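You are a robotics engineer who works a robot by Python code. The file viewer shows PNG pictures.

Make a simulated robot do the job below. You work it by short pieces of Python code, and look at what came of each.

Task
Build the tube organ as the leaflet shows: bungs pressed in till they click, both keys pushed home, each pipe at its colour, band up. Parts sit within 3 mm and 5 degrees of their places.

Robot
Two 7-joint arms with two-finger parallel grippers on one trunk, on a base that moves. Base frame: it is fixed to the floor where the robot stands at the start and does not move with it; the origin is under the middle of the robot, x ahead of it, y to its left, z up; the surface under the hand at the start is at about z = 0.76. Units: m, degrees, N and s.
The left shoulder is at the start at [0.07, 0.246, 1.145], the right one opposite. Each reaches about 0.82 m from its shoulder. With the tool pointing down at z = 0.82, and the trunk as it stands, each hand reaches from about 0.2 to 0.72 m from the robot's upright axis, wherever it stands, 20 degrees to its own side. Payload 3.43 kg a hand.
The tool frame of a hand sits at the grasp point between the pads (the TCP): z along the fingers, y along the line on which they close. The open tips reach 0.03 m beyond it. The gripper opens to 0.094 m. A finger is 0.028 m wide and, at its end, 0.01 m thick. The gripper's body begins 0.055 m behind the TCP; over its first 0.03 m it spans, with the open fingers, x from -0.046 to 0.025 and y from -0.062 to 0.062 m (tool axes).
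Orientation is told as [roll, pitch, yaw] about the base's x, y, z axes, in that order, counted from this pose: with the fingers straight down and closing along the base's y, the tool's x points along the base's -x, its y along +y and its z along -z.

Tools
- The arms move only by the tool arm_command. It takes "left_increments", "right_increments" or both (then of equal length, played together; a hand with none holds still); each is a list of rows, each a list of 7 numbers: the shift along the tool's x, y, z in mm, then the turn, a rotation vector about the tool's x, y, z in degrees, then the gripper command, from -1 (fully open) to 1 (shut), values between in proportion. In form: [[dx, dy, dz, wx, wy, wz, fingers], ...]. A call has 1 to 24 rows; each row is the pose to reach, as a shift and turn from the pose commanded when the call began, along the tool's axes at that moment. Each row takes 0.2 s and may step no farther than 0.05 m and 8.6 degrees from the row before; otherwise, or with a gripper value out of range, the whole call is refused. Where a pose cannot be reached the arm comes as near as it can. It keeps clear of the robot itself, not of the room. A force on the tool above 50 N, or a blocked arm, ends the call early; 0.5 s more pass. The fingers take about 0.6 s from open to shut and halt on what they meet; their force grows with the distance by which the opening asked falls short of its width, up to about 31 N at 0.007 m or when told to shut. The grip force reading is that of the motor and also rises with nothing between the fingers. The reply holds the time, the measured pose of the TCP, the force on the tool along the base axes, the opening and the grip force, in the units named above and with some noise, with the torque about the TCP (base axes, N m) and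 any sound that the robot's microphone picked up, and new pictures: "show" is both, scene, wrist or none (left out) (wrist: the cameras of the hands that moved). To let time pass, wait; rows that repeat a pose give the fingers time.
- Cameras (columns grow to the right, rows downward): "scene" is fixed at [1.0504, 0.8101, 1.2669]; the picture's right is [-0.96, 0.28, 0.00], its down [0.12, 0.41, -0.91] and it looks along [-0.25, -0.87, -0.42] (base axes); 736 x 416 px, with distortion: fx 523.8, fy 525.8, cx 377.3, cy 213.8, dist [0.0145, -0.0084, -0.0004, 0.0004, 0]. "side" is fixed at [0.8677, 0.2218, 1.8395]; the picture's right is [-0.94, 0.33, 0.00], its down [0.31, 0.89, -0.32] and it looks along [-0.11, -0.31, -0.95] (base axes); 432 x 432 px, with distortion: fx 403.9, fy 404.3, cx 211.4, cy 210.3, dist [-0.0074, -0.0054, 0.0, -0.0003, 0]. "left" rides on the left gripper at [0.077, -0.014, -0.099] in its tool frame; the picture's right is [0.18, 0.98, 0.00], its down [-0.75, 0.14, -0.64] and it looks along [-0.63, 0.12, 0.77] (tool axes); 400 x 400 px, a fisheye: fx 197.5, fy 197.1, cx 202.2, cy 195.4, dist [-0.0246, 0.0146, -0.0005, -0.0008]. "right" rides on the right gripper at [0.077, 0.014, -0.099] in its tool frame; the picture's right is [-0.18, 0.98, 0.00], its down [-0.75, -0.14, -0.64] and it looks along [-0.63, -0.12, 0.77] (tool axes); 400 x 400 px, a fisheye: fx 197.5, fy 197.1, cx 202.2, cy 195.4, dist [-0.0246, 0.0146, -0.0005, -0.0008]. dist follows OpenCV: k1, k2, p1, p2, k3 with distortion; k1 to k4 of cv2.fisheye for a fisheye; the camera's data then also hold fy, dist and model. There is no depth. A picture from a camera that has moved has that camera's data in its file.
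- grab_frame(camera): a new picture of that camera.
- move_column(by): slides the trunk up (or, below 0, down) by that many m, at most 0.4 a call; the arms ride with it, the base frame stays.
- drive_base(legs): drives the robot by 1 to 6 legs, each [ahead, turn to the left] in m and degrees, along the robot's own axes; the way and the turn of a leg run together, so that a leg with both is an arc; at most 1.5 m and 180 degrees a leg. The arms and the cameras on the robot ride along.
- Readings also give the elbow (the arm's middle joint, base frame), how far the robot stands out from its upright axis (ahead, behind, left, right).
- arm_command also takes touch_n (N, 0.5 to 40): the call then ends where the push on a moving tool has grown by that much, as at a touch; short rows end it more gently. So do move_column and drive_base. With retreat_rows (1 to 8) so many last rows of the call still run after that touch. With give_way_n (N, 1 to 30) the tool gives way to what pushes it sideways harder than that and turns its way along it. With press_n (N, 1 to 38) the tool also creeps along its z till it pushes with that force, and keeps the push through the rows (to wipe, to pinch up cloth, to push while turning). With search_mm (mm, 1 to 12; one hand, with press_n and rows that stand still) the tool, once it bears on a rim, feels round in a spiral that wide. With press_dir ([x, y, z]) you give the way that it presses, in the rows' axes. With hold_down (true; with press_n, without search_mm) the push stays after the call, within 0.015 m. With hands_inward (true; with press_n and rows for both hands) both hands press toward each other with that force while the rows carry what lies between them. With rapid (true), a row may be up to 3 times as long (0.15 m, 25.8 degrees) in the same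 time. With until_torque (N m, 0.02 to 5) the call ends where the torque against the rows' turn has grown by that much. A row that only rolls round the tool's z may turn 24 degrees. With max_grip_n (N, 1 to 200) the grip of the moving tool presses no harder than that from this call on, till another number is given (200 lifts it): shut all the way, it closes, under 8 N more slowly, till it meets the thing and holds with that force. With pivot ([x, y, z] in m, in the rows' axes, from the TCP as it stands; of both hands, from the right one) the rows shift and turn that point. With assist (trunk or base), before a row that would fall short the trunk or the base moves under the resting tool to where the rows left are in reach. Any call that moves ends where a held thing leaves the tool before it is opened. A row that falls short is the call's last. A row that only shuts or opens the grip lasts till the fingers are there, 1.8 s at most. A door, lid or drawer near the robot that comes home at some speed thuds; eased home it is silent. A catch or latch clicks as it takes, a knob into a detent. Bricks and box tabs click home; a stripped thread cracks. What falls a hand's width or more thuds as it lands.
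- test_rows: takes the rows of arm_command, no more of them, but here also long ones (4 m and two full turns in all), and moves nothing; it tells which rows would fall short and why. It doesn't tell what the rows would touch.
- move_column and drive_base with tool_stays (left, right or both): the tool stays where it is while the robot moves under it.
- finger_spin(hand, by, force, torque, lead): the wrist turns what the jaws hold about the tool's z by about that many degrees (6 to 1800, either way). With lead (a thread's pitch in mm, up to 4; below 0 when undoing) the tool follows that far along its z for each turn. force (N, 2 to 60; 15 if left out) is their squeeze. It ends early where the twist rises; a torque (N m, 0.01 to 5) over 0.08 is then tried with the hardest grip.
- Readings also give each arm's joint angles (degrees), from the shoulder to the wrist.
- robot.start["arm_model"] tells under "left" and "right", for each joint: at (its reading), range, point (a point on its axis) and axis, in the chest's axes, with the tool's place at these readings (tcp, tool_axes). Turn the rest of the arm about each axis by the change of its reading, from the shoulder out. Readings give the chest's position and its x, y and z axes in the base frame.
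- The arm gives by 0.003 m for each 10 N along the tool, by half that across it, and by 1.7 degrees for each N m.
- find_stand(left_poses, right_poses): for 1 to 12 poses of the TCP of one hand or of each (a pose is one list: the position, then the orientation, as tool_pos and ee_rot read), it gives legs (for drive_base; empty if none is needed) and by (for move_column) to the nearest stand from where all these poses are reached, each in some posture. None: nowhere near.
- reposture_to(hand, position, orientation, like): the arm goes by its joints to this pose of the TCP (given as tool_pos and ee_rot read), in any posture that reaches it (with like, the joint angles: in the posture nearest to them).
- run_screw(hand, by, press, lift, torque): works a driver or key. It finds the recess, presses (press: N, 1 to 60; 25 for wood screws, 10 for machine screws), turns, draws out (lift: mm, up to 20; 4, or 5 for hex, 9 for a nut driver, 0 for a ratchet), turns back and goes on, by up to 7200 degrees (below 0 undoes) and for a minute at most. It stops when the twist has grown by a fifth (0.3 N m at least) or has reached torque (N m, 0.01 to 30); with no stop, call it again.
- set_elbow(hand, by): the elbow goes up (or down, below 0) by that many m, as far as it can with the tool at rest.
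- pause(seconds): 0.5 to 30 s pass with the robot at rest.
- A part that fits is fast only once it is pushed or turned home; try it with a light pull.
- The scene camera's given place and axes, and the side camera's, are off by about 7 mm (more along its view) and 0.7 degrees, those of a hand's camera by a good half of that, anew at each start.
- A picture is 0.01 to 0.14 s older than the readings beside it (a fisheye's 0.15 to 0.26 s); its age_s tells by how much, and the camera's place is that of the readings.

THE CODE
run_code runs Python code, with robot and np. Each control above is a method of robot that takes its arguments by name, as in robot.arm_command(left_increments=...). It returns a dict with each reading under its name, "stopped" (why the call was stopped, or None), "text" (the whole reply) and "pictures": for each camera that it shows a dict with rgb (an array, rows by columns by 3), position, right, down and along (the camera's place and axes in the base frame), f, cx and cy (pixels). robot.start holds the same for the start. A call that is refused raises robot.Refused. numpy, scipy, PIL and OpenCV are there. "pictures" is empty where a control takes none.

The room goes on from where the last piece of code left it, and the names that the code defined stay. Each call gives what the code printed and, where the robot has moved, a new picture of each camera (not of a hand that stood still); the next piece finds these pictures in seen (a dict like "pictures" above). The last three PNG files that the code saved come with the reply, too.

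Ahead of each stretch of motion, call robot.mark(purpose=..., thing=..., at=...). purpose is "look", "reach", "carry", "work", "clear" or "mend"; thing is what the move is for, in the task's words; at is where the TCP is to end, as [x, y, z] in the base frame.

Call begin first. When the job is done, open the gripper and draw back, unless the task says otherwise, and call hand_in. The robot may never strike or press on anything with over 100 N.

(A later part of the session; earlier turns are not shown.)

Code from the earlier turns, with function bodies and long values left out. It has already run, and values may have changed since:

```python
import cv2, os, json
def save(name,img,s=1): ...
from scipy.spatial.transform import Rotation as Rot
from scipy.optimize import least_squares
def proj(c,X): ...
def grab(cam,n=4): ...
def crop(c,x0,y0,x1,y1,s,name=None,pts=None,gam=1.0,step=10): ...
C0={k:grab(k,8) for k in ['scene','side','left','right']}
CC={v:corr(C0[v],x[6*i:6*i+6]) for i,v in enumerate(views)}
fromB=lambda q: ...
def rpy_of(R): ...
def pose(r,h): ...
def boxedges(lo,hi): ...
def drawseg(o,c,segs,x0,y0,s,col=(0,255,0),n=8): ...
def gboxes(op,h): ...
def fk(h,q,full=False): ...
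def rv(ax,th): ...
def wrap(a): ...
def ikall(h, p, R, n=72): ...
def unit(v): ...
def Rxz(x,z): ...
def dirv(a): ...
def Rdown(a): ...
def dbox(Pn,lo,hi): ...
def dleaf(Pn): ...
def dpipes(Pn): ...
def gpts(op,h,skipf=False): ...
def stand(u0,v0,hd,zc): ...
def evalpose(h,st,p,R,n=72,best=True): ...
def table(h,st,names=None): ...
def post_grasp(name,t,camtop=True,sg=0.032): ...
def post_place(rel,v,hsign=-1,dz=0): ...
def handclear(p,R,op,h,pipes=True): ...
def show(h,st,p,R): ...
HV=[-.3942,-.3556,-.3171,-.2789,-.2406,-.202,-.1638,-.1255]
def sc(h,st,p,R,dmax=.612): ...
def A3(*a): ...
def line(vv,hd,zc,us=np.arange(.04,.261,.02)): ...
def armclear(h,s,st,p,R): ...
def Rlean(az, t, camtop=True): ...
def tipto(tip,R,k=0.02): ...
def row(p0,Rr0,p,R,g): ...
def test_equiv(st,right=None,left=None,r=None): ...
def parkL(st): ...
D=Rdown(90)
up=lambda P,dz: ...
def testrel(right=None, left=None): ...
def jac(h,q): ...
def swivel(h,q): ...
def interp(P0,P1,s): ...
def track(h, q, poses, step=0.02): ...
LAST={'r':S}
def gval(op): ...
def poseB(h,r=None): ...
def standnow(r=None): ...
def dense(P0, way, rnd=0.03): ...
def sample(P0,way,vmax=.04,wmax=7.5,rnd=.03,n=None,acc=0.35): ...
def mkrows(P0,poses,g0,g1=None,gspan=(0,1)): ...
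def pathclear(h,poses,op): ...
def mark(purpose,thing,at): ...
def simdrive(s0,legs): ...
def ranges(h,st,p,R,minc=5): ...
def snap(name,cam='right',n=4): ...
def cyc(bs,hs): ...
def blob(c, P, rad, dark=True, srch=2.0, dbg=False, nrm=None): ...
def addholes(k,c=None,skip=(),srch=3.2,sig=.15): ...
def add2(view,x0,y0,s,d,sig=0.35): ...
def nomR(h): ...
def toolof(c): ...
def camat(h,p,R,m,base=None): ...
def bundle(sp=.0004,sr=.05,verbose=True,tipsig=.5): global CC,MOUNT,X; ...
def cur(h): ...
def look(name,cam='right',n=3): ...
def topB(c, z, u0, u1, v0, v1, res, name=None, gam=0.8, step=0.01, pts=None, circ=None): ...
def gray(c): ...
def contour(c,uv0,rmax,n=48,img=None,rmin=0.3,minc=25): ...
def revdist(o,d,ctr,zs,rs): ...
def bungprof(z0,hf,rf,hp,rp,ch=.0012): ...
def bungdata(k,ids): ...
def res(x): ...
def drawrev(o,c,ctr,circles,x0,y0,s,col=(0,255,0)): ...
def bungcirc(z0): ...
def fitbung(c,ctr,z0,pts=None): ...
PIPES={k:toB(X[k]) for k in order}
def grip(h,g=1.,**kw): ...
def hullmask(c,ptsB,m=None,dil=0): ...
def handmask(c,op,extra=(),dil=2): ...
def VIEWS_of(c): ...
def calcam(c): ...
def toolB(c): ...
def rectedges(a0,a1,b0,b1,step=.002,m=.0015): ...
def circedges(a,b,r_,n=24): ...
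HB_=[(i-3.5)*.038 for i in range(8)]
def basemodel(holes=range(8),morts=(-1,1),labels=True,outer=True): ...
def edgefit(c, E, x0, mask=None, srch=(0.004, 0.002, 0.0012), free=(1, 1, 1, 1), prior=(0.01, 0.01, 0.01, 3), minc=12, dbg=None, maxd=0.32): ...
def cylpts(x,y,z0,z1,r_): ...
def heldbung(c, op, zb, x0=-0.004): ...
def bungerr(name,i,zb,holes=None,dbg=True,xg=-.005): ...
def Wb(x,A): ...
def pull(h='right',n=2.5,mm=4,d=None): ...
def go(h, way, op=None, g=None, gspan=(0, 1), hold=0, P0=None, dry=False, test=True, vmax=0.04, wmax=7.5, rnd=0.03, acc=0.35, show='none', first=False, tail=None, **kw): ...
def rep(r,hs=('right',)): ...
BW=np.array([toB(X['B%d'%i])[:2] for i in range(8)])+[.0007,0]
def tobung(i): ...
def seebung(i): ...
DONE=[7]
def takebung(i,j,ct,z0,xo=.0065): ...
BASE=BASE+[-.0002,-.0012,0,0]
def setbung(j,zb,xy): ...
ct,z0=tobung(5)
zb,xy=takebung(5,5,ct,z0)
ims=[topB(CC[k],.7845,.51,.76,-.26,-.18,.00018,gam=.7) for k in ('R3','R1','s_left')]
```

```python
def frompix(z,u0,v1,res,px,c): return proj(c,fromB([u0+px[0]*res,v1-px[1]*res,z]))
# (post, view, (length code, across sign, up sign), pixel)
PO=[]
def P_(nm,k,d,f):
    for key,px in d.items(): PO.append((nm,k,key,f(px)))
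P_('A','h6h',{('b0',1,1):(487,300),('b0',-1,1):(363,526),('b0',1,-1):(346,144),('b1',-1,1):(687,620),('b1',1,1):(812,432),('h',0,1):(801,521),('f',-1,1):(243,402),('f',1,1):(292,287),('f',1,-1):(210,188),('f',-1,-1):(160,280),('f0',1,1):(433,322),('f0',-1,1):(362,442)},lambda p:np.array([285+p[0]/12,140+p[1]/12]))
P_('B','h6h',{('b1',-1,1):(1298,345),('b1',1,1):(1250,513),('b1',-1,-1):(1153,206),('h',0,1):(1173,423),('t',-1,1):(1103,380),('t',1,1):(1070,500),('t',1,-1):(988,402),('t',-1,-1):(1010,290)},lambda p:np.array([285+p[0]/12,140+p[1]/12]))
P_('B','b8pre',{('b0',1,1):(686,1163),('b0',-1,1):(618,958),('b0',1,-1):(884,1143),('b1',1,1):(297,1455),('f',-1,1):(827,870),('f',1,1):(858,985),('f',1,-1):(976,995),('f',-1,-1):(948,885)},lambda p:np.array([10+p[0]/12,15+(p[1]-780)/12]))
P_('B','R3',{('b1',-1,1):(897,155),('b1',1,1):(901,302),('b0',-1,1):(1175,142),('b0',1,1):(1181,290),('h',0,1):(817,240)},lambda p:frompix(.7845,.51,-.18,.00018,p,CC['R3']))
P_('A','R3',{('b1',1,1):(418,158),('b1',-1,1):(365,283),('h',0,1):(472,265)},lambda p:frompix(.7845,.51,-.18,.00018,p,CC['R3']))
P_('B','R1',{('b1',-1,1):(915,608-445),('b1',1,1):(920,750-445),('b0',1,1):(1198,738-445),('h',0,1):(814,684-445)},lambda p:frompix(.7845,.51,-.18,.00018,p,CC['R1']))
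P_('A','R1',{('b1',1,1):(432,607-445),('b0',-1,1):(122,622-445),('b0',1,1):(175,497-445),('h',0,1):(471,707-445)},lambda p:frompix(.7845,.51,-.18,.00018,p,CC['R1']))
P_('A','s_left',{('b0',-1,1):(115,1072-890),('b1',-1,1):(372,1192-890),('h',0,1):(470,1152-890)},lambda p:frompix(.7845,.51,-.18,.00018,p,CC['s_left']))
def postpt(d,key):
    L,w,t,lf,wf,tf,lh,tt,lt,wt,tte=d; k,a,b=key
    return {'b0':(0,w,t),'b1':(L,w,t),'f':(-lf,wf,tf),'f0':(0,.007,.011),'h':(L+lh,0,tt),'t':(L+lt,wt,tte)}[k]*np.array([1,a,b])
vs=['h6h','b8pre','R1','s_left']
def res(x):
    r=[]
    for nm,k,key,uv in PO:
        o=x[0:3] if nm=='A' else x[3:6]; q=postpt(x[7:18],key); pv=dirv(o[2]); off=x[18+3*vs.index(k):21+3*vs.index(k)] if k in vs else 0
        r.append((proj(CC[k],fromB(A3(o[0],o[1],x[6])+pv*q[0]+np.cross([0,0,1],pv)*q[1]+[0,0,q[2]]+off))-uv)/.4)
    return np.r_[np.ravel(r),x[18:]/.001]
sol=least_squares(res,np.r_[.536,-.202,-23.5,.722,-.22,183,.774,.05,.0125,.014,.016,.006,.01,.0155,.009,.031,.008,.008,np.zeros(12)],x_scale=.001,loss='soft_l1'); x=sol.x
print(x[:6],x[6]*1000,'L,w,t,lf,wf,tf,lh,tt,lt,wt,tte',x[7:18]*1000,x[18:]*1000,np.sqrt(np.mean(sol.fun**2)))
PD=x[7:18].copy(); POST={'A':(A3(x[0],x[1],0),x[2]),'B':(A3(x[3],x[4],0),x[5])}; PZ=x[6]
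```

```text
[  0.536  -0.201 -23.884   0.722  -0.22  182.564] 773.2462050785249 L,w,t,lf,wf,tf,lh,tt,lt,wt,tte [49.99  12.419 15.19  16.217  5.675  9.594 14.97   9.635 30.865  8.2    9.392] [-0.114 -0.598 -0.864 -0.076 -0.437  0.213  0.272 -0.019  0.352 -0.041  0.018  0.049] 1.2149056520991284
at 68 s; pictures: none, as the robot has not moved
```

```python
TIP=.032; ZT=.760; PZ=.7742
def post_grasp(name,t,camtop=True,sg=0.032,zlow=.765):
    o,a=POST[name]; pv=dirv(a); Z=np.array([0,0,1.]); tr=np.radians(t)
    Rp=np.stack([Z,np.cross(pv,Z),pv],1); op=np.array([o[0],o[1],PZ])
    az=-(np.cos(tr)*Z+np.sin(tr)*pv); R=Rxz(pv if camtop else -pv,az)
    dl=(PZ-(zlow+.014*np.sin(tr)))/np.cos(tr)
    p=op+pv*sg-az*(TIP-dl)
    return p,R,(Rp.T@(p-op),Rp.T@R)
def mort(s): return Wb(BASE,np.array([0,s*.175]))
def post_place(rel,s,dz=0):
    hh=-dirv(BASE[3]);Z=np.array([0,0,1.]); Rp=np.stack([hh,np.cross(Z,hh),Z],1)
    return mort(s)+[0,0,dz]+Rp@rel[0],Rp@rel[1]
def stand_back(d):
    c,Rc=standnow(); return c-Rc[:,0]*d,Rc
rz=lambda a:Rot.from_euler('z',a,degrees=True).as_matrix()
r=LAST['r']
for d in (.115,.135):
  st=stand_back(d); print('back',d,st[0])
  print('bungs',test_equiv(st,cyc([4,3,2,0],[4,3,2,0]),r=r))
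  for t in (20,30):
    pA,RA,relA=post_grasp('A',t);pB,RBp,relB=post_grasp('B',t)
    a0=[(A3(.414,HV[0],.87),D),(A3(.50,-.3,.89),Rdown(35)),up((pA,RA),.07),(pA,RA),up((pA,RA),.08)]
    print(t,'A->M0',test_equiv(st,a0+[post_place(relA,-1,.06),post_place(relA,-1)],r=r))
    print(t,'A->M9',test_equiv(st,a0+[post_place(relA,1,.06),post_place(relA,1)],r=r))
    b0=[(A3(.414,HV[0],.87),D),(A3(.55,-.3,.89),Rdown(135)),up((pB,RBp),.07),(pB,RBp),up((pB,RBp),.08)]
    for nm,s in (('M0',-1),('M9',1)):
        T=post_place(relB,s,.08); mid=((T[0]+pB+[0,0,.12])/2,Rlean(0,45,True)@rz(-90))
        print(t,'B->'+nm,mid[1][:,0].round(1),test_equiv(st,b0+[mid,T,post_place(relB,s)],r=r))
  pB2,RB2,relB2=post_grasp('B',45,False)
  for nm,s in (('M0',-1),('M9',1)):
    T=post_place(relB2,s,.08); mid=((T[0]+pB2+[0,0,.12])/2,Rlean(0,45,True)@rz(-90))
    print('B2->'+nm,test_equiv(st,[(A3(.414,HV[0],.87),D),(A3(.55,-.3,.89),Rlean(0,20)@rz(-45)),up((pB2,RB2),.07),(pB2,RB2),up((pB2,RB2),.08),mid,T,post_place(relB2,s)],r=r))
```

```text
back 0.115 [ 0.106 -0.114  1.232]
bungs every row is in reach
20 A->M0 every row is in reach
20 A->M9 every row is in reach
20 B->M0 [0. 1. 0.] every row is in reach
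20 B->M9 [0. 1. 0.] every row is in reach
30 A->M0 right hand would fall short: row 6 (row 6: joint 4 at its end (1 is at the shoulder); short by 0.073 m and 26.0 degrees; another posture of the arm reaches the last pose; with assist the robot looks for a place from which the rows are in reach)
30 A->M9 every row is in reach
30 B->M0 [0. 1. 0.] right hand would fall short: row 7 (row 7: joint 4 at its end (1 is at the shoulder); short by 0.092 m and 49.0 degrees; another posture of the arm reaches the last pose; with assist the robot looks for a place from which the rows are in reach)
30 B->M9 [0. 1. 0.] every row is in reach
B2->M0 right hand would fall short: row 7, 8 (row 7: joint 4 at its end (1 is at the shoulder); short by 0.103 m and 54.0 degrees; another posture of the arm reaches the last pose; with assist the robot looks for a place from which the rows are in reach)
B2->M9 right hand would fall short: row 7, 8 (row 7: the arm would meet the robot's body; short by 0.023 m and 13.0 degrees; another posture of the arm reaches the last pose; with assist the robot looks for a place from which the rows are in reach)
back 0.135 [ 0.086 -0.113  1.232]
bungs every row is in reach
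20 A->M0 every row is in reach
20 A->M9 every row is in reach
20 B->M0 [0. 1. 0.] every row is in reach
20 B->M9 [0. 1. 0.] every row is in reach
30 A->M0 every row is in reach
30 A->M9 every row is in reach
30 B->M0 [0. 1. 0.] right hand would fall short: row 7 (row 7: joint 4 at its end (1 is at the shoulder); short by 0.033 m and 17.0 degrees; another posture of the arm reaches the last pose; with assist the robot looks for a place from which the rows are in reach)
30 B->M9 [0. 1. 0.] every row is in reach
B2->M0 right hand would fall short: row 7 (row 7: joint 4 at its end (1 is at the shoulder); short by 0.078 m and 41.0 degrees; another posture of the arm reaches the last pose; with assist the robot looks for a place from which the rows are in reach)
B2->M9 every row is in reach
at 68 s; pictures: scene, side
```

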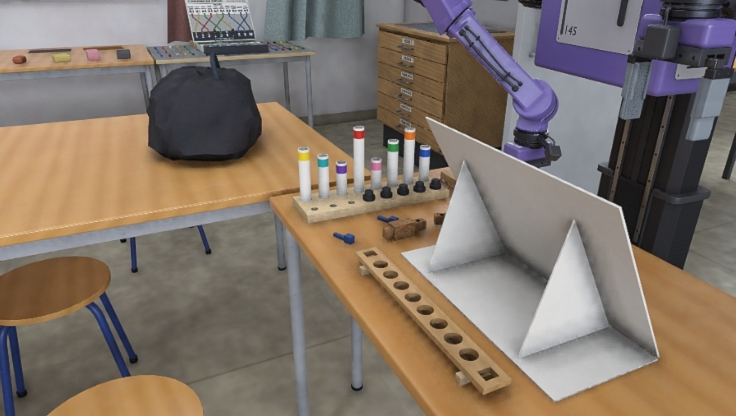

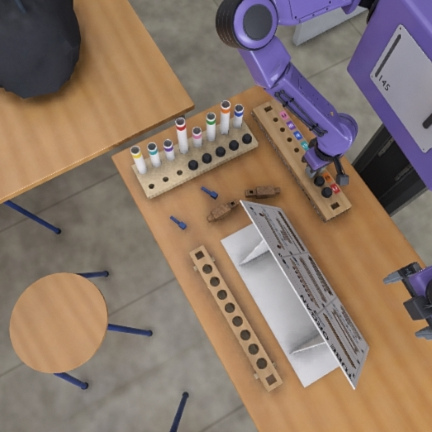

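```python
def takebung(i,j,ct,z0,xo=.0065,back=0):
    go('right',[(A3(ct[0]+.0003,ct[1]+xo,z0+.0440),D)],vmax=.012,acc=.5,hold=1,tail=[1.,1.])
    op=LAST['r']['right_opening']; assert .017<op<.021,op
    c=look('b%dc'%i); p,R=toolB(c); zb=p[2]-z0; xy,x3,n,q=heldbung(c,op,zb,-xo); print('in hand',xy*1000,zb,x3*1000)
    if abs(x3[2])<.002: zb+=x3[2]*.4; xy=xy+.4*(x3[:2]-xy)
    hj=Wb(BASE,np.array([0,HB_[j]])); t=hj+A3(0,-xy[0]-.0005,zb)
    mark('carry','bung',t)
    if back:
        go('right',[(A3(p[0],p[1]+.001,.855),D),(A3(p[0]-.03,p[1]+.025,.878),D)],rnd=.012)
        rep(robot.drive_base(legs=[[-back,0]])); print(standnow()); p,R=cur('right')
        way=[(t+[0,0,.05],D),(t+[0,0,.022],D)]; rn=[.02]
    elif p[0]>.56 and t[1]>-.3: way=[(A3(p[0],p[1]+.001,.875),D),(A3(.50,-.32,.875),D),(t+[0,0,.046],D),(t+[0,0,.022],D)]; rn=[.025,.1,.015]
    else: way=[(A3(p[0],p[1]+.001,.875),D),(t+[0,0,.048],D),(t+[0,0,.022],D)]; rn=[.022,.018]
    pc=pathclear('right',sample((p,R),way,rnd=rn),.02); print(pc); assert pc['leaf']>25 and pc['pipes']>=3
    go('right',way,rnd=rn,hold=2)
    return zb,xy
ct,z0=tobung(4); zb,xy=takebung(4,4,ct,z0,back=.125)
p,R,e,hole=bungerr('h4h',4,zb,xg=xy[0])
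```

```text
{'leaf': 90, 'pipes': 7, 'zmin': np.float64(50.3)}
t 71.0 stopped - {'right_mean force': [0.5, -0.1, -0.6]} chest z 1.2319
   right uvz [ 695.  -373.2  845.1] F [ 0.4 -0.1  0. ] T [ 0.02 -0.01  0.  ] op 0.0338 gf 0.0 q [108, 28, 30, 95, 97, 45, -56] sw 41
      cam-pose [ 696.  -373.1  843.7] off aim [ 0.6 -1.9  1.7] [ 0.29 -0.15  0.15]
bung 4 [ 696.2 -377.8] free z [ 696.1 -378.2  775.9] n 90 0.46 tcp [ 696.  -373.1  843.7]
t 72.8 stopped - {'right_mean force': [-0.8, -0.6, 0.1]} chest z 1.2318
   right uvz [ 697.2 -370.9  819.3] F [-1.4 -1.1 -0.1] T [-0.04  0.04 -0.03] op 0.0187 gf 31.5 q [104, 26, 31, 92, 96, 44, -55] sw 41
      cam-pose [ 697.4 -371.   820. ] off aim [ 1.   0.3 -0.7] [-0.22  0.14  0.07]
in hand [-7.747 -0.821] 0.04334355333638851 [-6.75  -0.262 -1.718]
t 74.1 stopped - {} chest z 1.2311
   right uvz [ 667.3 -344.4  878.5] F [-0.1  1.   0.1] T [-0.    0.04 -0.01] op 0.0187 gf 30.7 q [115, 26, 29, 106, 94, 46, -47] sw 41
      cam-pose [ 666.3 -345.   877.6] off aim [-1.1  1.  -0.4] [-0.19 -0.12 -0.32]
t 75.8 stopped - {} chest z 1.2307
   right uvz [ 536.  -337.2  879.5] F [-0.9  0.2 -1. ] T [-0.04 -0.02 -0.01] op 0.0187 gf 31.5 q [115, 26, 29, 106, 94, 46, -47] sw 41
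(array([ 0.09 , -0.115,  1.231]), array([[ 0.997,  0.071, -0.002],
       [-0.071,  0.997,  0.   ],
       [ 0.002, -0.   ,  1.   ]]))
{'leaf': 115, 'pipes': 59, 'zmin': np.float64(57.5)}
t 77.7 stopped - {'right_mean force': [0.2, 0.6, -0.8]} chest z 1.2318
   right uvz [ 414.8 -231.7  846. ] F [-0.9  0.1  0.9] T [-0.01 -0.04 -0.02] op 0.0187 gf 31.5 q [112, 10, 33, 121, 72, 40, 0] sw 41
      cam-pose [ 415.3 -232.4  846.1] off aim [ 1.2 -2.  -1.4] [-0.08  0.08 -0.01]
in hand [-7.41 -0.68] (free z [-5.78  0.18 -2.43] ) n 34 | hole [ 414.3 -238.3  783.4] yaw -0.31 (172, 0.21) | tcp [ 415.3 -232.4  846.1] | err [-0.22  1.67]
at 78 s; pictures: scene, right, left, side, b.png, a.png
```

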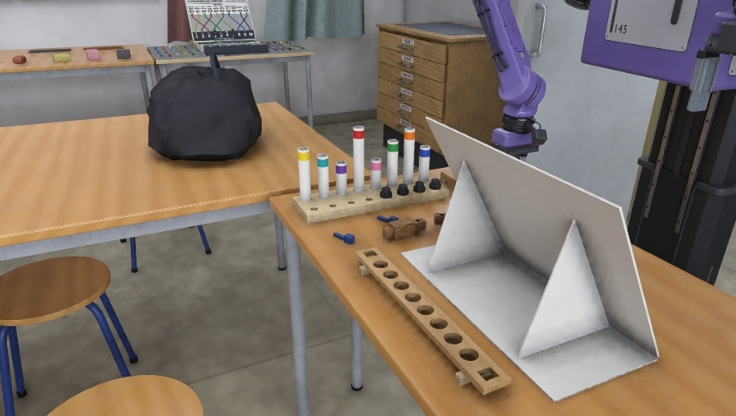

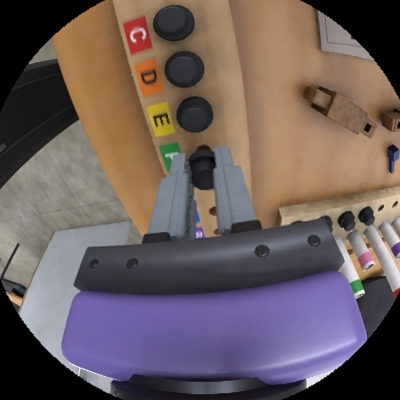

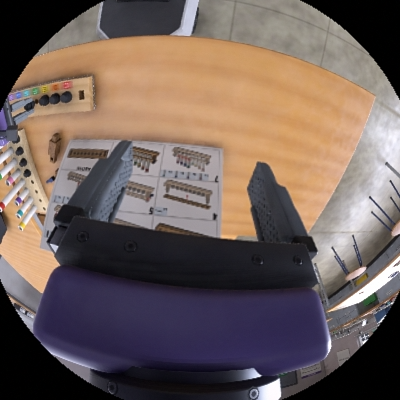

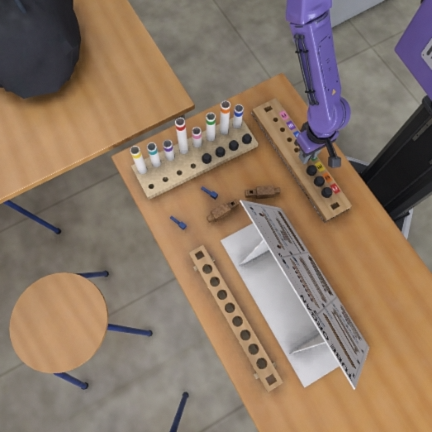

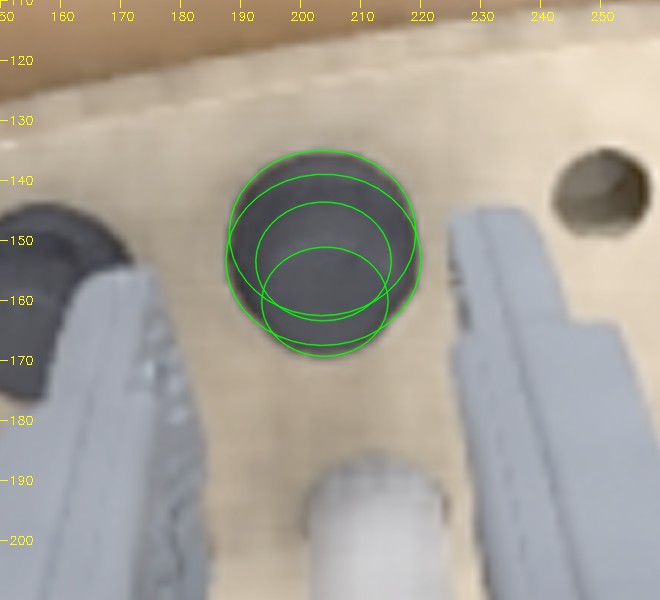

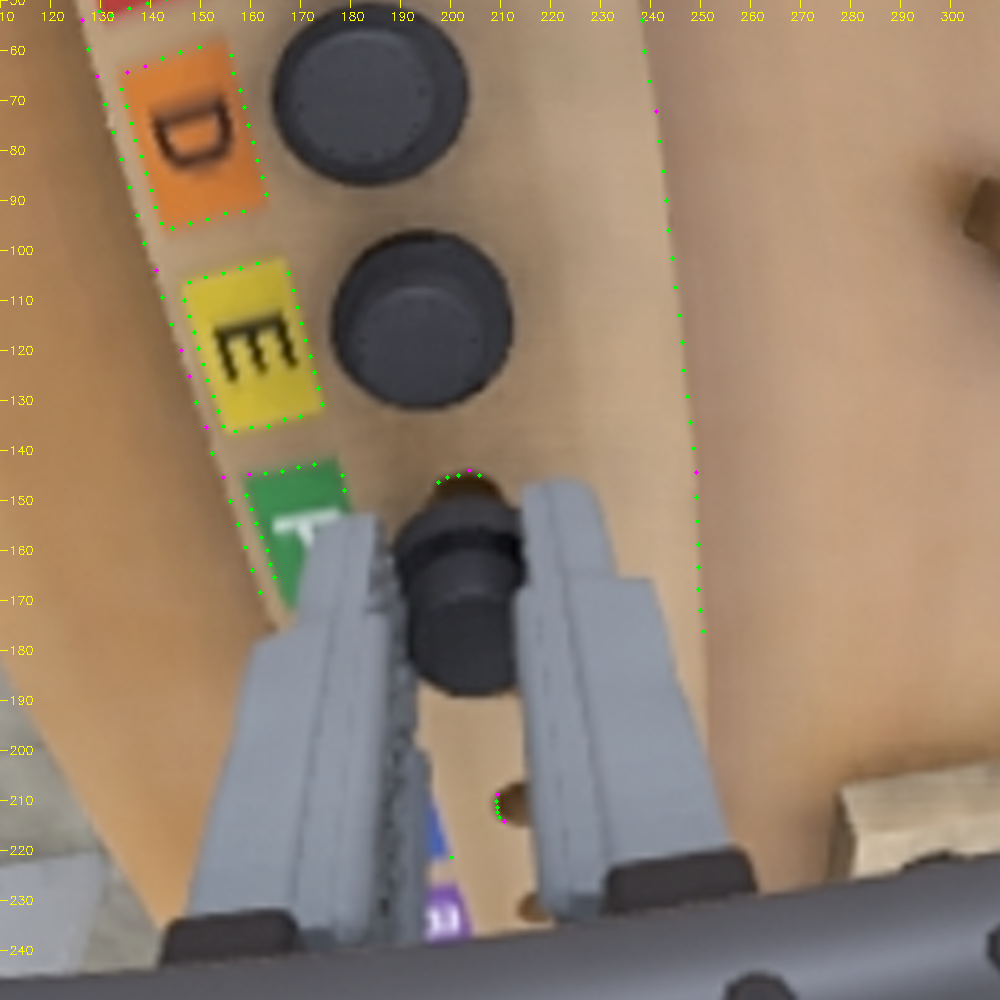

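```python
ok=setbung(4,zb,xy); assert ok
ct,z0=tobung(3); ct=ct+[0,(.7777-z0)*.5]; z0=.7777
zb,xy=takebung(3,3,ct,z0); ok=setbung(3,zb,xy)
```

```text
in hand [-7.41 -0.68] (free z [-5.88  0.14 -2.3 ] ) n 34 | hole [ 414.3 -238.3  783.4] yaw -0.31 (173, 0.21) | tcp [ 415.3 -232.4  846.1] | err [-0.22  1.63]
use [-0.602  1.601]
t 78.9 stopped - {} chest z 1.2319
   right uvz [ 414.1 -229.7  837.5] F [-0.  -1.5  2.6] T [-0.05  0.01 -0.03] op 0.0187 gf 31.1 q [110, 9, 32, 120, 70, 39, 1] sw 41
      cam-pose [ 415.4 -230.1  837.2] off aim [0.7 0.7 2.2] [ 0.25 -0.08  0.08]
t 83.6 stopped stopped in row 2 (right hand): it sank and bears again, or is held from two sides; the commanded pose is now t {'the right tool went since the first touch': [0.0002, 0.0002, -0.0061], 'heard': 'snap', 'right_mean force': [0.2, -0.9, 7.4]} chest z 1.2316
   right uvz [ 413.3 -229.3  826.9] F [-1.6 -0.4  1.5] T [ 0.11  0.09 -0.01] op 0.0187 gf 31.2 q [108, 8, 32, 119, 69, 39, 2] sw 41
above seat mm -1.0
t 84.6 stopped stopped in row 3 (right hand): the force on the tool changed by as much as was asked; the commanded pose now l {} chest z 1.2313
   right uvz [ 413.2 -229.3  826.9] F [-0.2 -0.6 -0.6] T [ 0.02  0.06 -0.05] op 0.0187 gf 30.8 q [108, 8, 32, 119, 69, 39, 2] sw 41
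pulled [-0.1  0.1  0.1]
holds True
{'leaf': 97, 'pipes': 21, 'zmin': np.float64(47.5)}
t 87.8 stopped - {'right_mean force': [0.7, 0.1, -0.4]} chest z 1.2312
   right uvz [ 650.3 -367.4  843.3] F [-1.   0.1 -0.6] T [0.01 0.02 0.  ] op 0.0341 gf 0.0 q [98, 22, 38, 71, 104, 56, -75] sw 44
      cam-pose [ 652.2 -368.5  845.1] off aim [0.8 2.1 3.1] [ 0.07  0.12 -0.01]
bung 3 [ 654.8 -377.1] free z [ 654.9 -376.9  778.1] n 78 0.35 tcp [ 652.2 -368.5  845.1]
t 90.0 stopped - {'right_mean force': [-0.7, 0.1, 0.1]} chest z 1.2343
   right uvz [ 653.9 -372.2  820.5] F [-0.9 -0.4  1. ] T [0.01 0.05 0.01] op 0.0188 gf 31.2 q [94, 20, 37, 66, 106, 54, -76] sw 43
      cam-pose [ 654.4 -373.4  821. ] off aim [-0.8 -2.7 -0.7] [-0.17 -0.32 -0.06]
in hand [-5.699 -0.66 ] 0.04325635966820651 [-4.987 -0.273 -1.262]
{'leaf': 100, 'pipes': 17, 'zmin': np.float64(43.4)}
t 92.7 stopped - {'right_mean force': [0.8, 0.1, -1.2]} chest z 1.2312
   right uvz [ 411.2 -270.1  846.5] F [1.1 0.7 0.8] T [0.01 0.02 0.  ] op 0.0188 gf 30.9 q [114, 15, 28, 125, 69, 37, -1] sw 39
      cam-pose [ 410.9 -270.4  846.7] off aim [-2.9 -0.1 -0.9] [ 0.08  0.08 -0.1 ]
in hand [-5.43 -0.55] (free z [-4.16  0.17 -2.06] ) n 36 | hole [ 413.9 -275.3  783.4] yaw -0.33 (181, 0.21) | tcp [ 410.9 -270.4  846.7] | err [3.58 0.54]
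use [3.33  0.529]
t 93.9 stopped - {} chest z 1.2311
   right uvz [ 414.  -269.1  835.4] F [-1.4 -1.1  2.1] T [-0.05  0.09  0.01] op 0.0188 gf 31.4 q [112, 14, 28, 123, 69, 37, -2] sw 39
      cam-pose [ 415.5 -270.2  835.7] off aim [ 1.3 -0.3  0.5] [-0.1   0.26  0.52]
t 98.7 stopped stopped in row 2 (right hand): it sank and bears again, or is held from two sides; the commanded pose is now t {'the right tool went since the first touch': [-0.0005, -0.0001, -0.0061], 'heard': 'snap', 'right_mean force': [-1.3, -0.9, 7.7]} chest z 1.2307
   right uvz [ 413.1 -269.8  826.4] F [-1.8 -0.4  3. ] T [0.01 0.06 0.  ] op 0.0188 gf 30.7 q [111, 14, 27, 122, 66, 37, 1] sw 39
above seat mm -0.3
t 99.9 stopped stopped in row 3 (right hand): the force on the tool changed by as much as was asked; the commanded pose now l {} chest z 1.2311
   right uvz [ 413.1 -269.8  826.5] F [-1.3 -0.6 -0.6] T [0.04 0.07 0.04] op 0.0188 gf 30.7 q [110, 14, 27, 122, 65, 37, 2] sw 39
pulled [-0.  -0.   0.1]
holds True
at 100 s; pictures: scene, right, side, b.png, a.png
```

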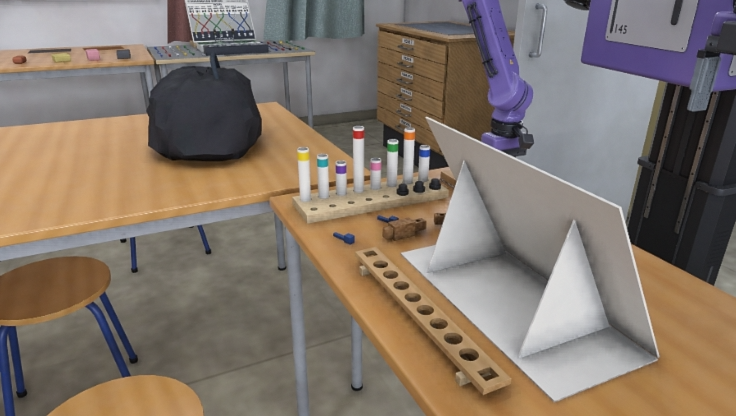

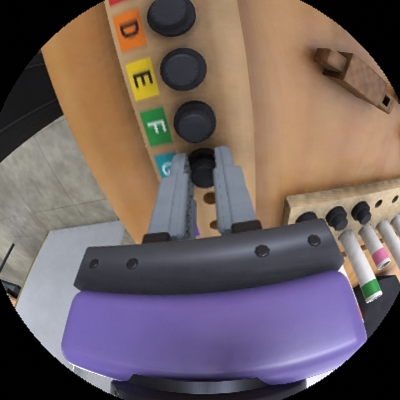

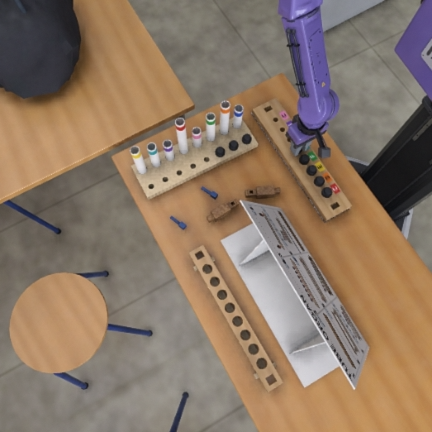

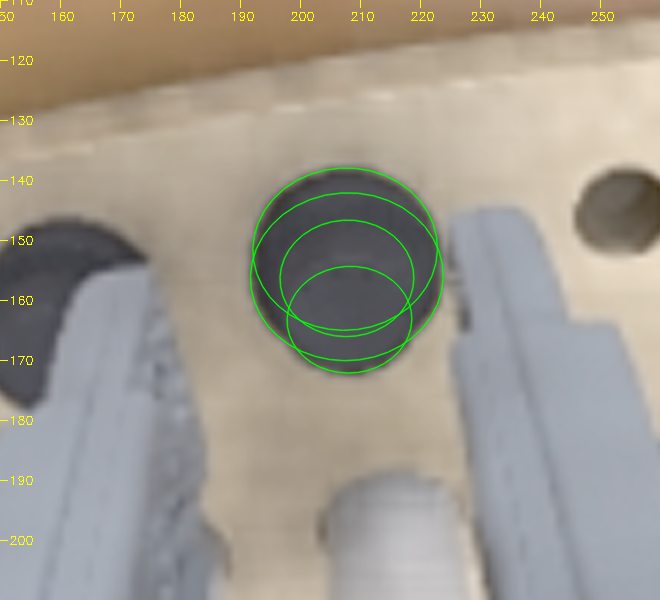

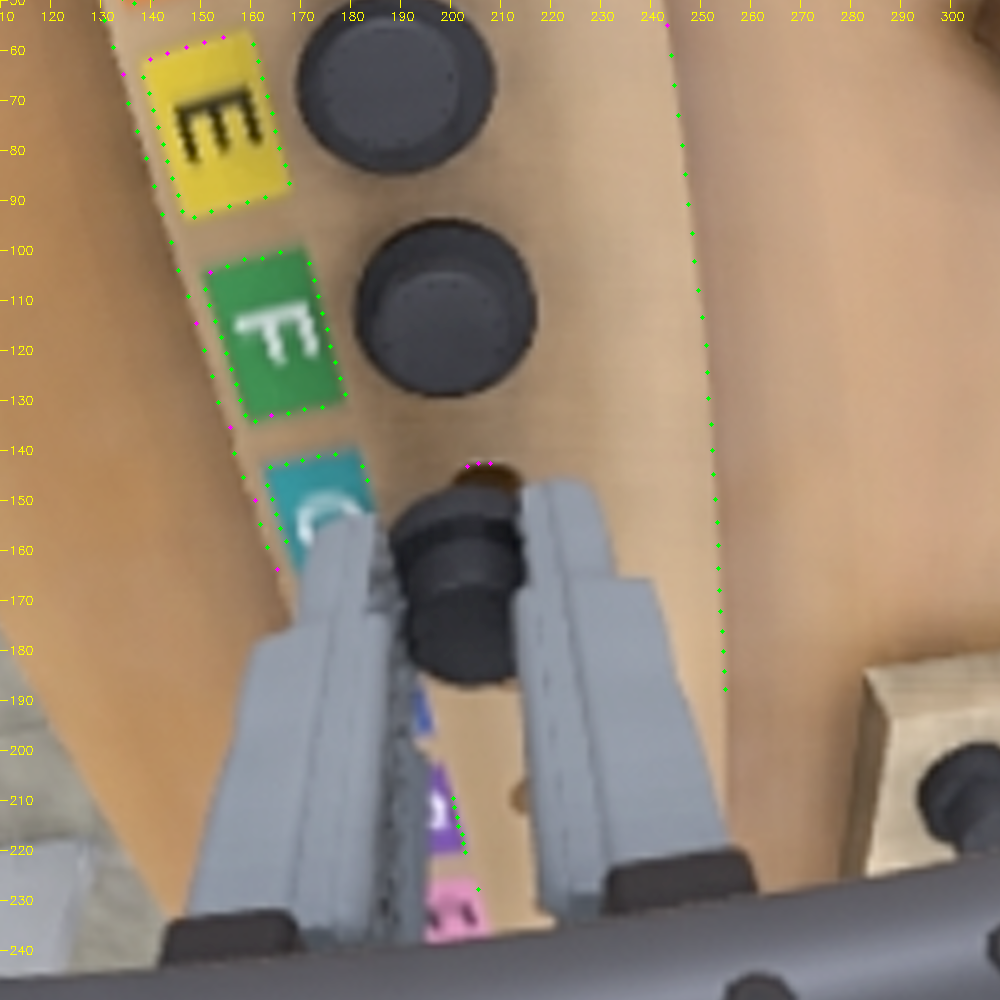

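```python
def shift(c0,c1,box):
    x0,y0,x1,y1=box; a=gray(c0)[y0:y1,x0:x1].astype(np.float32); b=gray(c1).astype(np.float32)
    W=np.array([[1,0,x0],[0,1,y0]],np.float32); cc,W=cv2.findTransformECC(a,b,W,cv2.MOTION_TRANSLATION,(3,100,1e-6),None,1); return (W[:,2]-[x0,y0]).round(2),round(cc,3)
sn=grab('scene',6); sd=grab('side',6)
for nm,b in (('yellow',(294,143,315,165)),('red',(350,121,368,143)),('blue',(417,141,433,160)),('ref',(340,225,360,246))): print(nm,shift(C0['scene'],sn,b))
for nm,b in (('yellow',(128,142,144,162)),('red',(172,113,190,134)),('blue',(232,100,246,118)),('corner',(140,190,165,203)),('base',(255,95,283,125)),('ref',(165,210,190,232))): print(nm,shift(C0['side'],sd,b))
```

```text
yellow (array([-0.93,  0.03]), 0.987)
red (array([-0.83,  0.09]), 0.995)
blue (array([-0.61,  0.18]), 0.984)
ref (array([-0.05, -0.  ]), 0.999)
yellow (array([-0.9 ,  0.25]), 0.977)
red (array([-0.75,  0.36]), 0.971)
blue (array([-0.58,  0.52]), 0.931)
corner (array([-0.83, -1.25]), 0.768)
base (array([-0.05, -0.02]), 0.986)
ref (array([-0.05, -0.06]), 0.999)
at 100 s; pictures: none, as the robot has not moved
```

```python
BW=BW+[.0022,0]; XO=.007
for k in PIPES: PIPES[k]=PIPES[k]+[.0022,0,0]
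for i in (2,1):
    ct,z0=tobung(i); ct=ct+[0,(.7777-z0)*.5]; z0=.7777
    zb,xy=takebung(i,i,ct,z0,xo=.0072); ok=setbung(i,zb,xy); assert ok
```

```text
{'leaf': 104, 'pipes': 17, 'zmin': np.float64(48.7)}
t 102.7 stopped - {'right_mean force': [0.7, 0.0, -0.0]} chest z 1.2311
   right uvz [ 612.1 -366.5  843.7] F [-0.1  0.3 -0.2] T [ 0.    0.02 -0.02] op 0.0337 gf 0.0 q [103, 25, 34, 83, 102, 51, -66] sw 42
      cam-pose [ 612.2 -366.8  843.7] off aim [2.9 1.7 1.7] [ 0.06  0.06 -0.08]
bung 2 [ 609.9 -377.4] free z [ 610.  -377.3  777.9] n 90 0.39 tcp [ 612.2 -366.8  843.7]
t 104.4 stopped - {'right_mean force': [0.6, 0.2, 1.3]} chest z 1.2324
   right uvz [ 608.8 -369.2  820.6] F [ 0.9 -0.6  3.1] T [ 0.01  0.02 -0.04] op 0.019 gf 30.7 q [100, 24, 33, 81, 103, 48, -66] sw 41
      cam-pose [ 609.6 -370.9  820.6] off aim [-0.6 -0.7 -1.1] [-0.06  0.09 -0.01]
in hand [-6.93  -0.347] 0.042900192507279944 [-6.18  -0.024 -1.281]
{'leaf': 112, 'pipes': 10, 'zmin': np.float64(44.0)}
t 106.7 stopped - {'right_mean force': [0.5, 0.1, -0.9]} chest z 1.2314
   right uvz [ 414.3 -307.8  844.3] F [ 0.2  0.4 -0.6] T [-0.   -0.01  0.02] op 0.019 gf 31.0 q [116, 20, 23, 126, 67, 35, -4] sw 36
      cam-pose [ 414.1 -308.4  844.9] off aim [ 0.5 -1.3 -2.4] [-0.05  0.06 -0.06]
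in hand [-6.81 -0.26] (free z [-4.94  0.61 -2.71] ) n 35 | hole [ 412.8 -313.1  781.5] yaw -0.24 (182, 0.21) | tcp [ 414.1 -308.4  844.9] | err [-0.93  2.18]
use [-0.898  2.09 ]
t 108.3 stopped stopped in row 4 (right hand): the force on the tool changed by as much as was asked; the commanded pose now l {} chest z 1.2313
   right uvz [ 411.9 -305.1  838.1] F [0.6 0.6 1.1] T [ 0.02 -0.01 -0.01] op 0.019 gf 31.2 q [115, 19, 23, 126, 65, 35, -2] sw 37
      cam-pose [ 412.4 -306.7  838.5] off aim [-0.7 -0.4  5.6] [-0.07 -0.04 -0.05]
t 117.0 stopped stopped in row 2 (right hand): it sank and bears again, or is held from two sides; the commanded pose is now t {'the right tool went since the first touch': [0.0032, -0.0003, -0.0124], 'heard': 'snap', 'right_mean force': [-0.3, -0.3, 7.8]} chest z 1.231
   right uvz [ 414.2 -305.9  825. ] F [-3.3  1.1  3.1] T [ 0.03  0.   -0.02] op 0.0189 gf 31.4 q [112, 18, 23, 123, 66, 35, -4] sw 37
above seat mm 1.7
t 118.1 stopped stopped in row 3 (right hand): the force on the tool changed by as much as was asked; the commanded pose now l {} chest z 1.2314
   right uvz [ 414.2 -305.9  825.1] F [-1.4  0.7 -0.5] T [ 0.05  0.02 -0.05] op 0.0189 gf 31.0 q [112, 18, 23, 123, 66, 35, -4] sw 37
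pulled [-0.  -0.1  0.1]
holds True
{'leaf': 117, 'pipes': 8, 'zmin': np.float64(47.2)}
t 120.5 stopped - {'right_mean force': [0.3, 0.2, -0.6]} chest z 1.2314
   right uvz [ 564.8 -367.   841.1] F [-0.5 -0.4 -0.3] T [ 0.    0.02 -0.02] op 0.0339 gf 0.0 q [108, 27, 29, 95, 98, 45, -57] sw 40
      cam-pose [ 565.9 -367.4  840.9] off aim [ 0.5  0.2 -1.1] [ 0.01  0.4  -0.09]
bung 1 [ 566.7 -375.7] free z [ 566.7 -375.8  777. ] n 87 0.37 tcp [ 565.9 -367.4  840.9]
t 122.3 stopped - {'right_mean force': [-0.5, 0.1, 0.4]} chest z 1.2314
   right uvz [ 566.6 -368.4  822.1] F [-1.3  0.3  0.4] T [-0.02  0.01  0.02] op 0.0193 gf 30.8 q [105, 26, 29, 93, 98, 43, -55] sw 40
      cam-pose [ 566.5 -367.3  822.7] off aim [-0.5  1.   1. ] [ 0.2  -0.13 -0.09]
in hand [-8.191 -0.736] 0.045002232071109205 [-7.597 -0.483 -1.029]
{'leaf': 116, 'pipes': 9, 'zmin': np.float64(45.2)}
t 124.6 stopped - {'right_mean force': [0.2, -0.0, -0.8]} chest z 1.2316
   right uvz [ 412.5 -344.6  848.9] F [ 0.3  0.1 -0.4] T [ 0.01 -0.01 -0.01] op 0.0192 gf 30.8 q [119, 25, 17, 128, 67, 33, -9] sw 34
      cam-pose [ 412.9 -345.5  849.2] off aim [-0.4 -1.7 -0.3] [-0.21 -0.12  0.07]
in hand [-7.76 -0.29] (free z [-7.37 -0.12 -0.57] ) n 35 | hole [ 413.1 -350.4  785.5] yaw -0.14 (183, 0.17) | tcp [ 412.9 -345.5  849.2] | err [0.36 3.13]
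use [0.373 3.223]
t 125.8 stopped - {} chest z 1.2317
   right uvz [ 414.8 -342.6  838.9] F [0.2 0.5 1.7] T [-0.03 -0.04 -0.02] op 0.0192 gf 30.8 q [117, 24, 18, 126, 65, 33, -7] sw 35
      cam-pose [ 413.6 -342.4  837.5] off aim [ 0.4 -0.1 -1.6] [-0.31 -0.16  0.07]
t 130.6 stopped stopped in row 2 (right hand): it sank and bears again, or is held from two sides; the commanded pose is now t {'the right tool went since the first touch': [0.0005, -0.0002, -0.0065], 'heard': 'snap', 'right_mean force': [0.9, -1.0, 7.5]} chest z 1.2313
   right uvz [ 413.7 -343.5  828.9] F [-0.5  0.7  3.2] T [0.03 0.   0.  ] op 0.0192 gf 31.3 q [115, 23, 18, 125, 64, 34, -6] sw 34
above seat mm -1.2
t 131.6 stopped stopped in row 3 (right hand): the force on the tool changed by as much as was asked; the commanded pose now l {} chest z 1.2317
   right uvz [ 413.8 -343.5  829. ] F [-2.7  1.5  0.1] T [ 0.04  0.06 -0.01] op 0.0192 gf 31.1 q [115, 23, 18, 125, 64, 34, -6] sw 34
pulled [ 0.1 -0.   0.1]
holds True
at 132 s; pictures: scene, right, side, b.png, a.png
```

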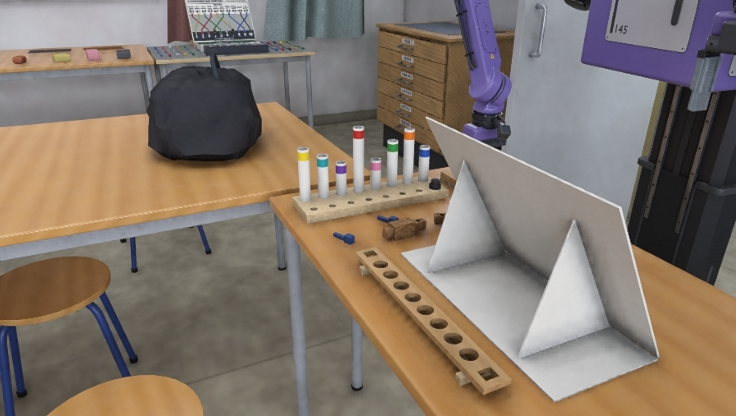

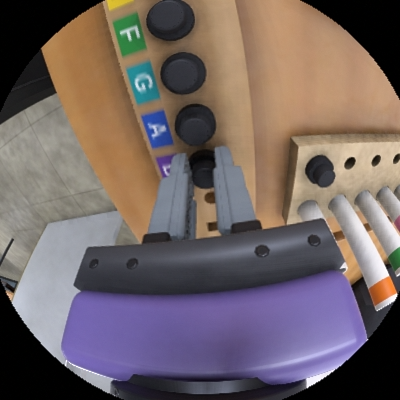

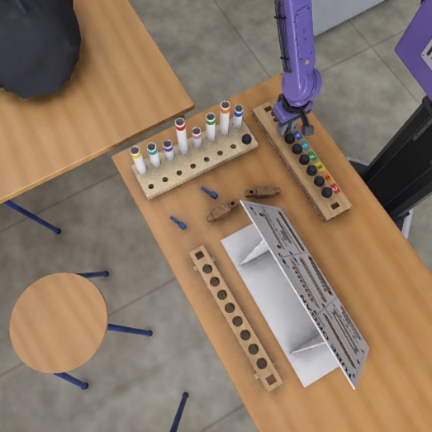

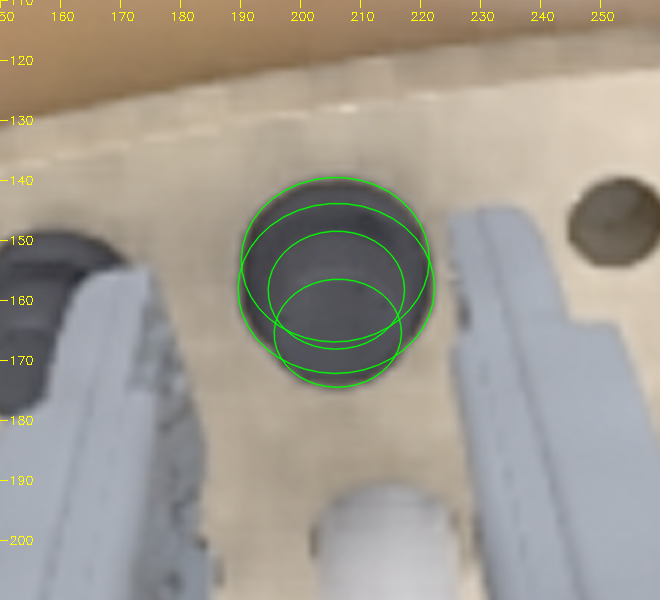

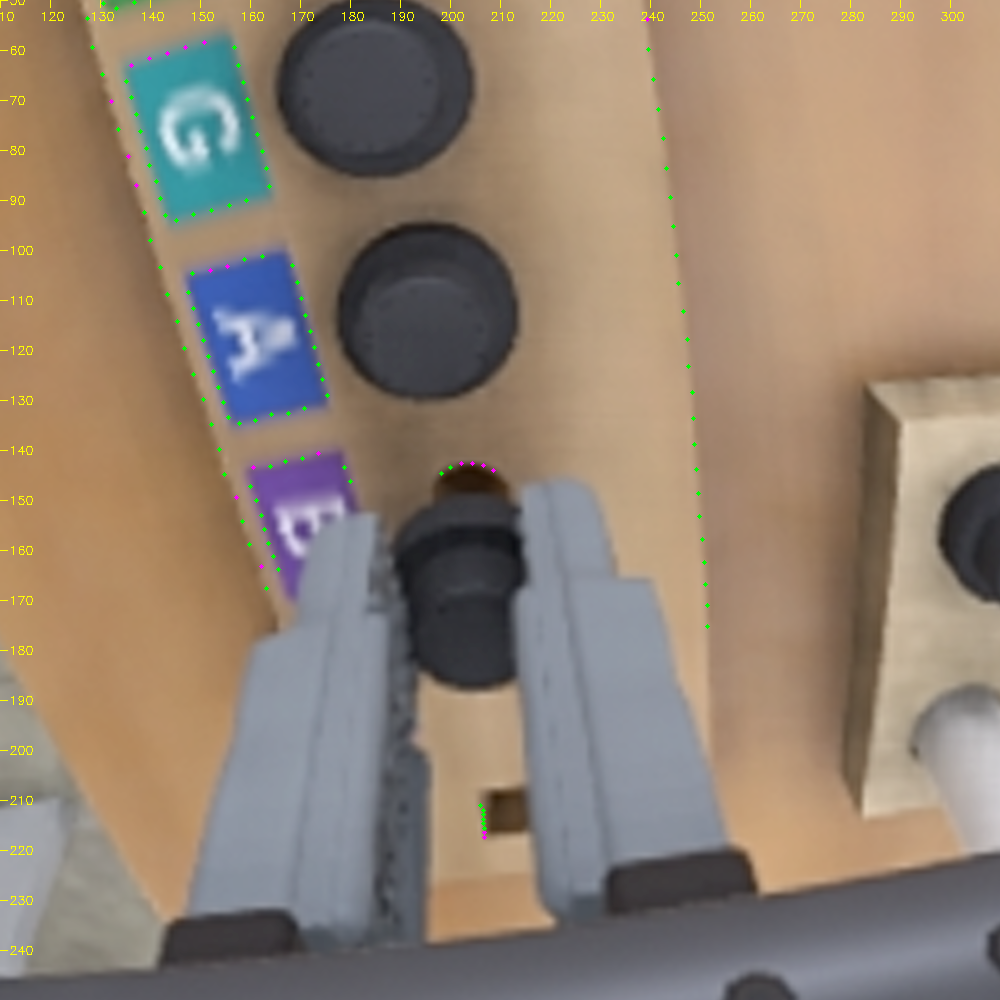

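```python
ct,z0=tobung(0); ct=ct+[0,(.7777-z0)*.5]; z0=.7777
zb,xy=takebung(0,0,ct,z0,xo=.0065); ok=setbung(0,zb,xy)
```

```text
{'leaf': 134, 'pipes': 23, 'zmin': np.float64(51.8)}
t 133.9 stopped - {'right_mean force': [0.5, -0.2, -0.5]} chest z 1.2316
   right uvz [ 521.2 -365.1  841.1] F [-0.3  0.5 -0.4] T [0.03 0.04 0.  ] op 0.0344 gf 0.2 q [113, 27, 24, 105, 94, 39, -46] sw 37
      cam-pose [ 522.1 -365.2  841.5] off aim [ 0.7  1.6 -0.5] [-0.    0.21  0.02]
bung 0 [ 521.8 -375.9] free z [ 521.8 -375.7  778.2] n 90 0.36 tcp [ 522.1 -365.2  841.5]
t 135.6 stopped - {'right_mean force': [0.3, -0.2, 0.1]} chest z 1.2316
   right uvz [ 521.9 -367.8  821.2] F [ 0.   0.1 -0.4] T [ 0.03 -0.02 -0.03] op 0.019 gf 30.8 q [110, 26, 23, 103, 92, 36, -43] sw 36
      cam-pose [ 522.  -369.8  821.3] off aim [-0.1 -0.4 -0.4] [-0.15 -0.27 -0.07]
in hand [-5.424 -0.548] 0.04364014023523444 [-4.834 -0.302 -0.967]
{'leaf': 134, 'pipes': 21, 'zmin': np.float64(43.3)}
t 137.7 stopped - {'right_mean force': [0.1, 0.4, -0.6]} chest z 1.2302
   right uvz [ 413.  -384.9  850. ] F [-0.3 -0.5 -0.2] T [0.   0.01 0.01] op 0.019 gf 31.0 q [123, 30, 11, 128, 68, 30, -16] sw 32
      cam-pose [ 412.  -384.6  848.5] off aim [-1.  -0.   0.4] [ 0.06  0.06 -0.08]
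in hand [-5.2  -0.38] (free z [-1.24  1.77 -6.49] ) n 35 | hole [ 412.5 -389.2  784.4] yaw -0.35 (176, 0.18) | tcp [ 412.  -384.6  848.5] | err [0.97 0.56]
use [0.892 0.556]
t 139.1 stopped - {} chest z 1.2302
   right uvz [ 414.9 -384.3  838.2] F [-0.8  0.6  0.6] T [ 0.04  0.1  -0.01] op 0.019 gf 31.3 q [120, 30, 12, 126, 67, 30, -15] sw 32
      cam-pose [ 414.  -383.5  838.5] off aim [1.1 0.5 1.9] [0.03 0.18 0.05]
t 143.7 stopped stopped in row 2 (right hand): it sank and bears again, or is held from two sides; the commanded pose is now t {'the right tool went since the first touch': [-0.0004, 0.0006, -0.0066], 'heard': 'snap', 'right_mean force': [-1.7, -0.0, 7.8]} chest z 1.2298
   right uvz [ 413.6 -383.9  827.5] F [-3.   2.1  2.9] T [0.03 0.02 0.  ] op 0.019 gf 30.8 q [117, 29, 13, 125, 63, 31, -12] sw 32
above seat mm -0.8
t 144.8 stopped stopped in row 3 (right hand): the force on the tool changed by as much as was asked; the commanded pose now l {} chest z 1.2302
   right uvz [ 413.5 -384.   827.6] F [-0.9  0.7 -0.1] T [ 0.05  0.05 -0.01] op 0.019 gf 31.3 q [117, 29, 13, 125, 63, 31, -11] sw 32
pulled [-0.1 -0.1  0.1]
holds True
at 145 s; pictures: scene, right, side, b.png, a.png
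```

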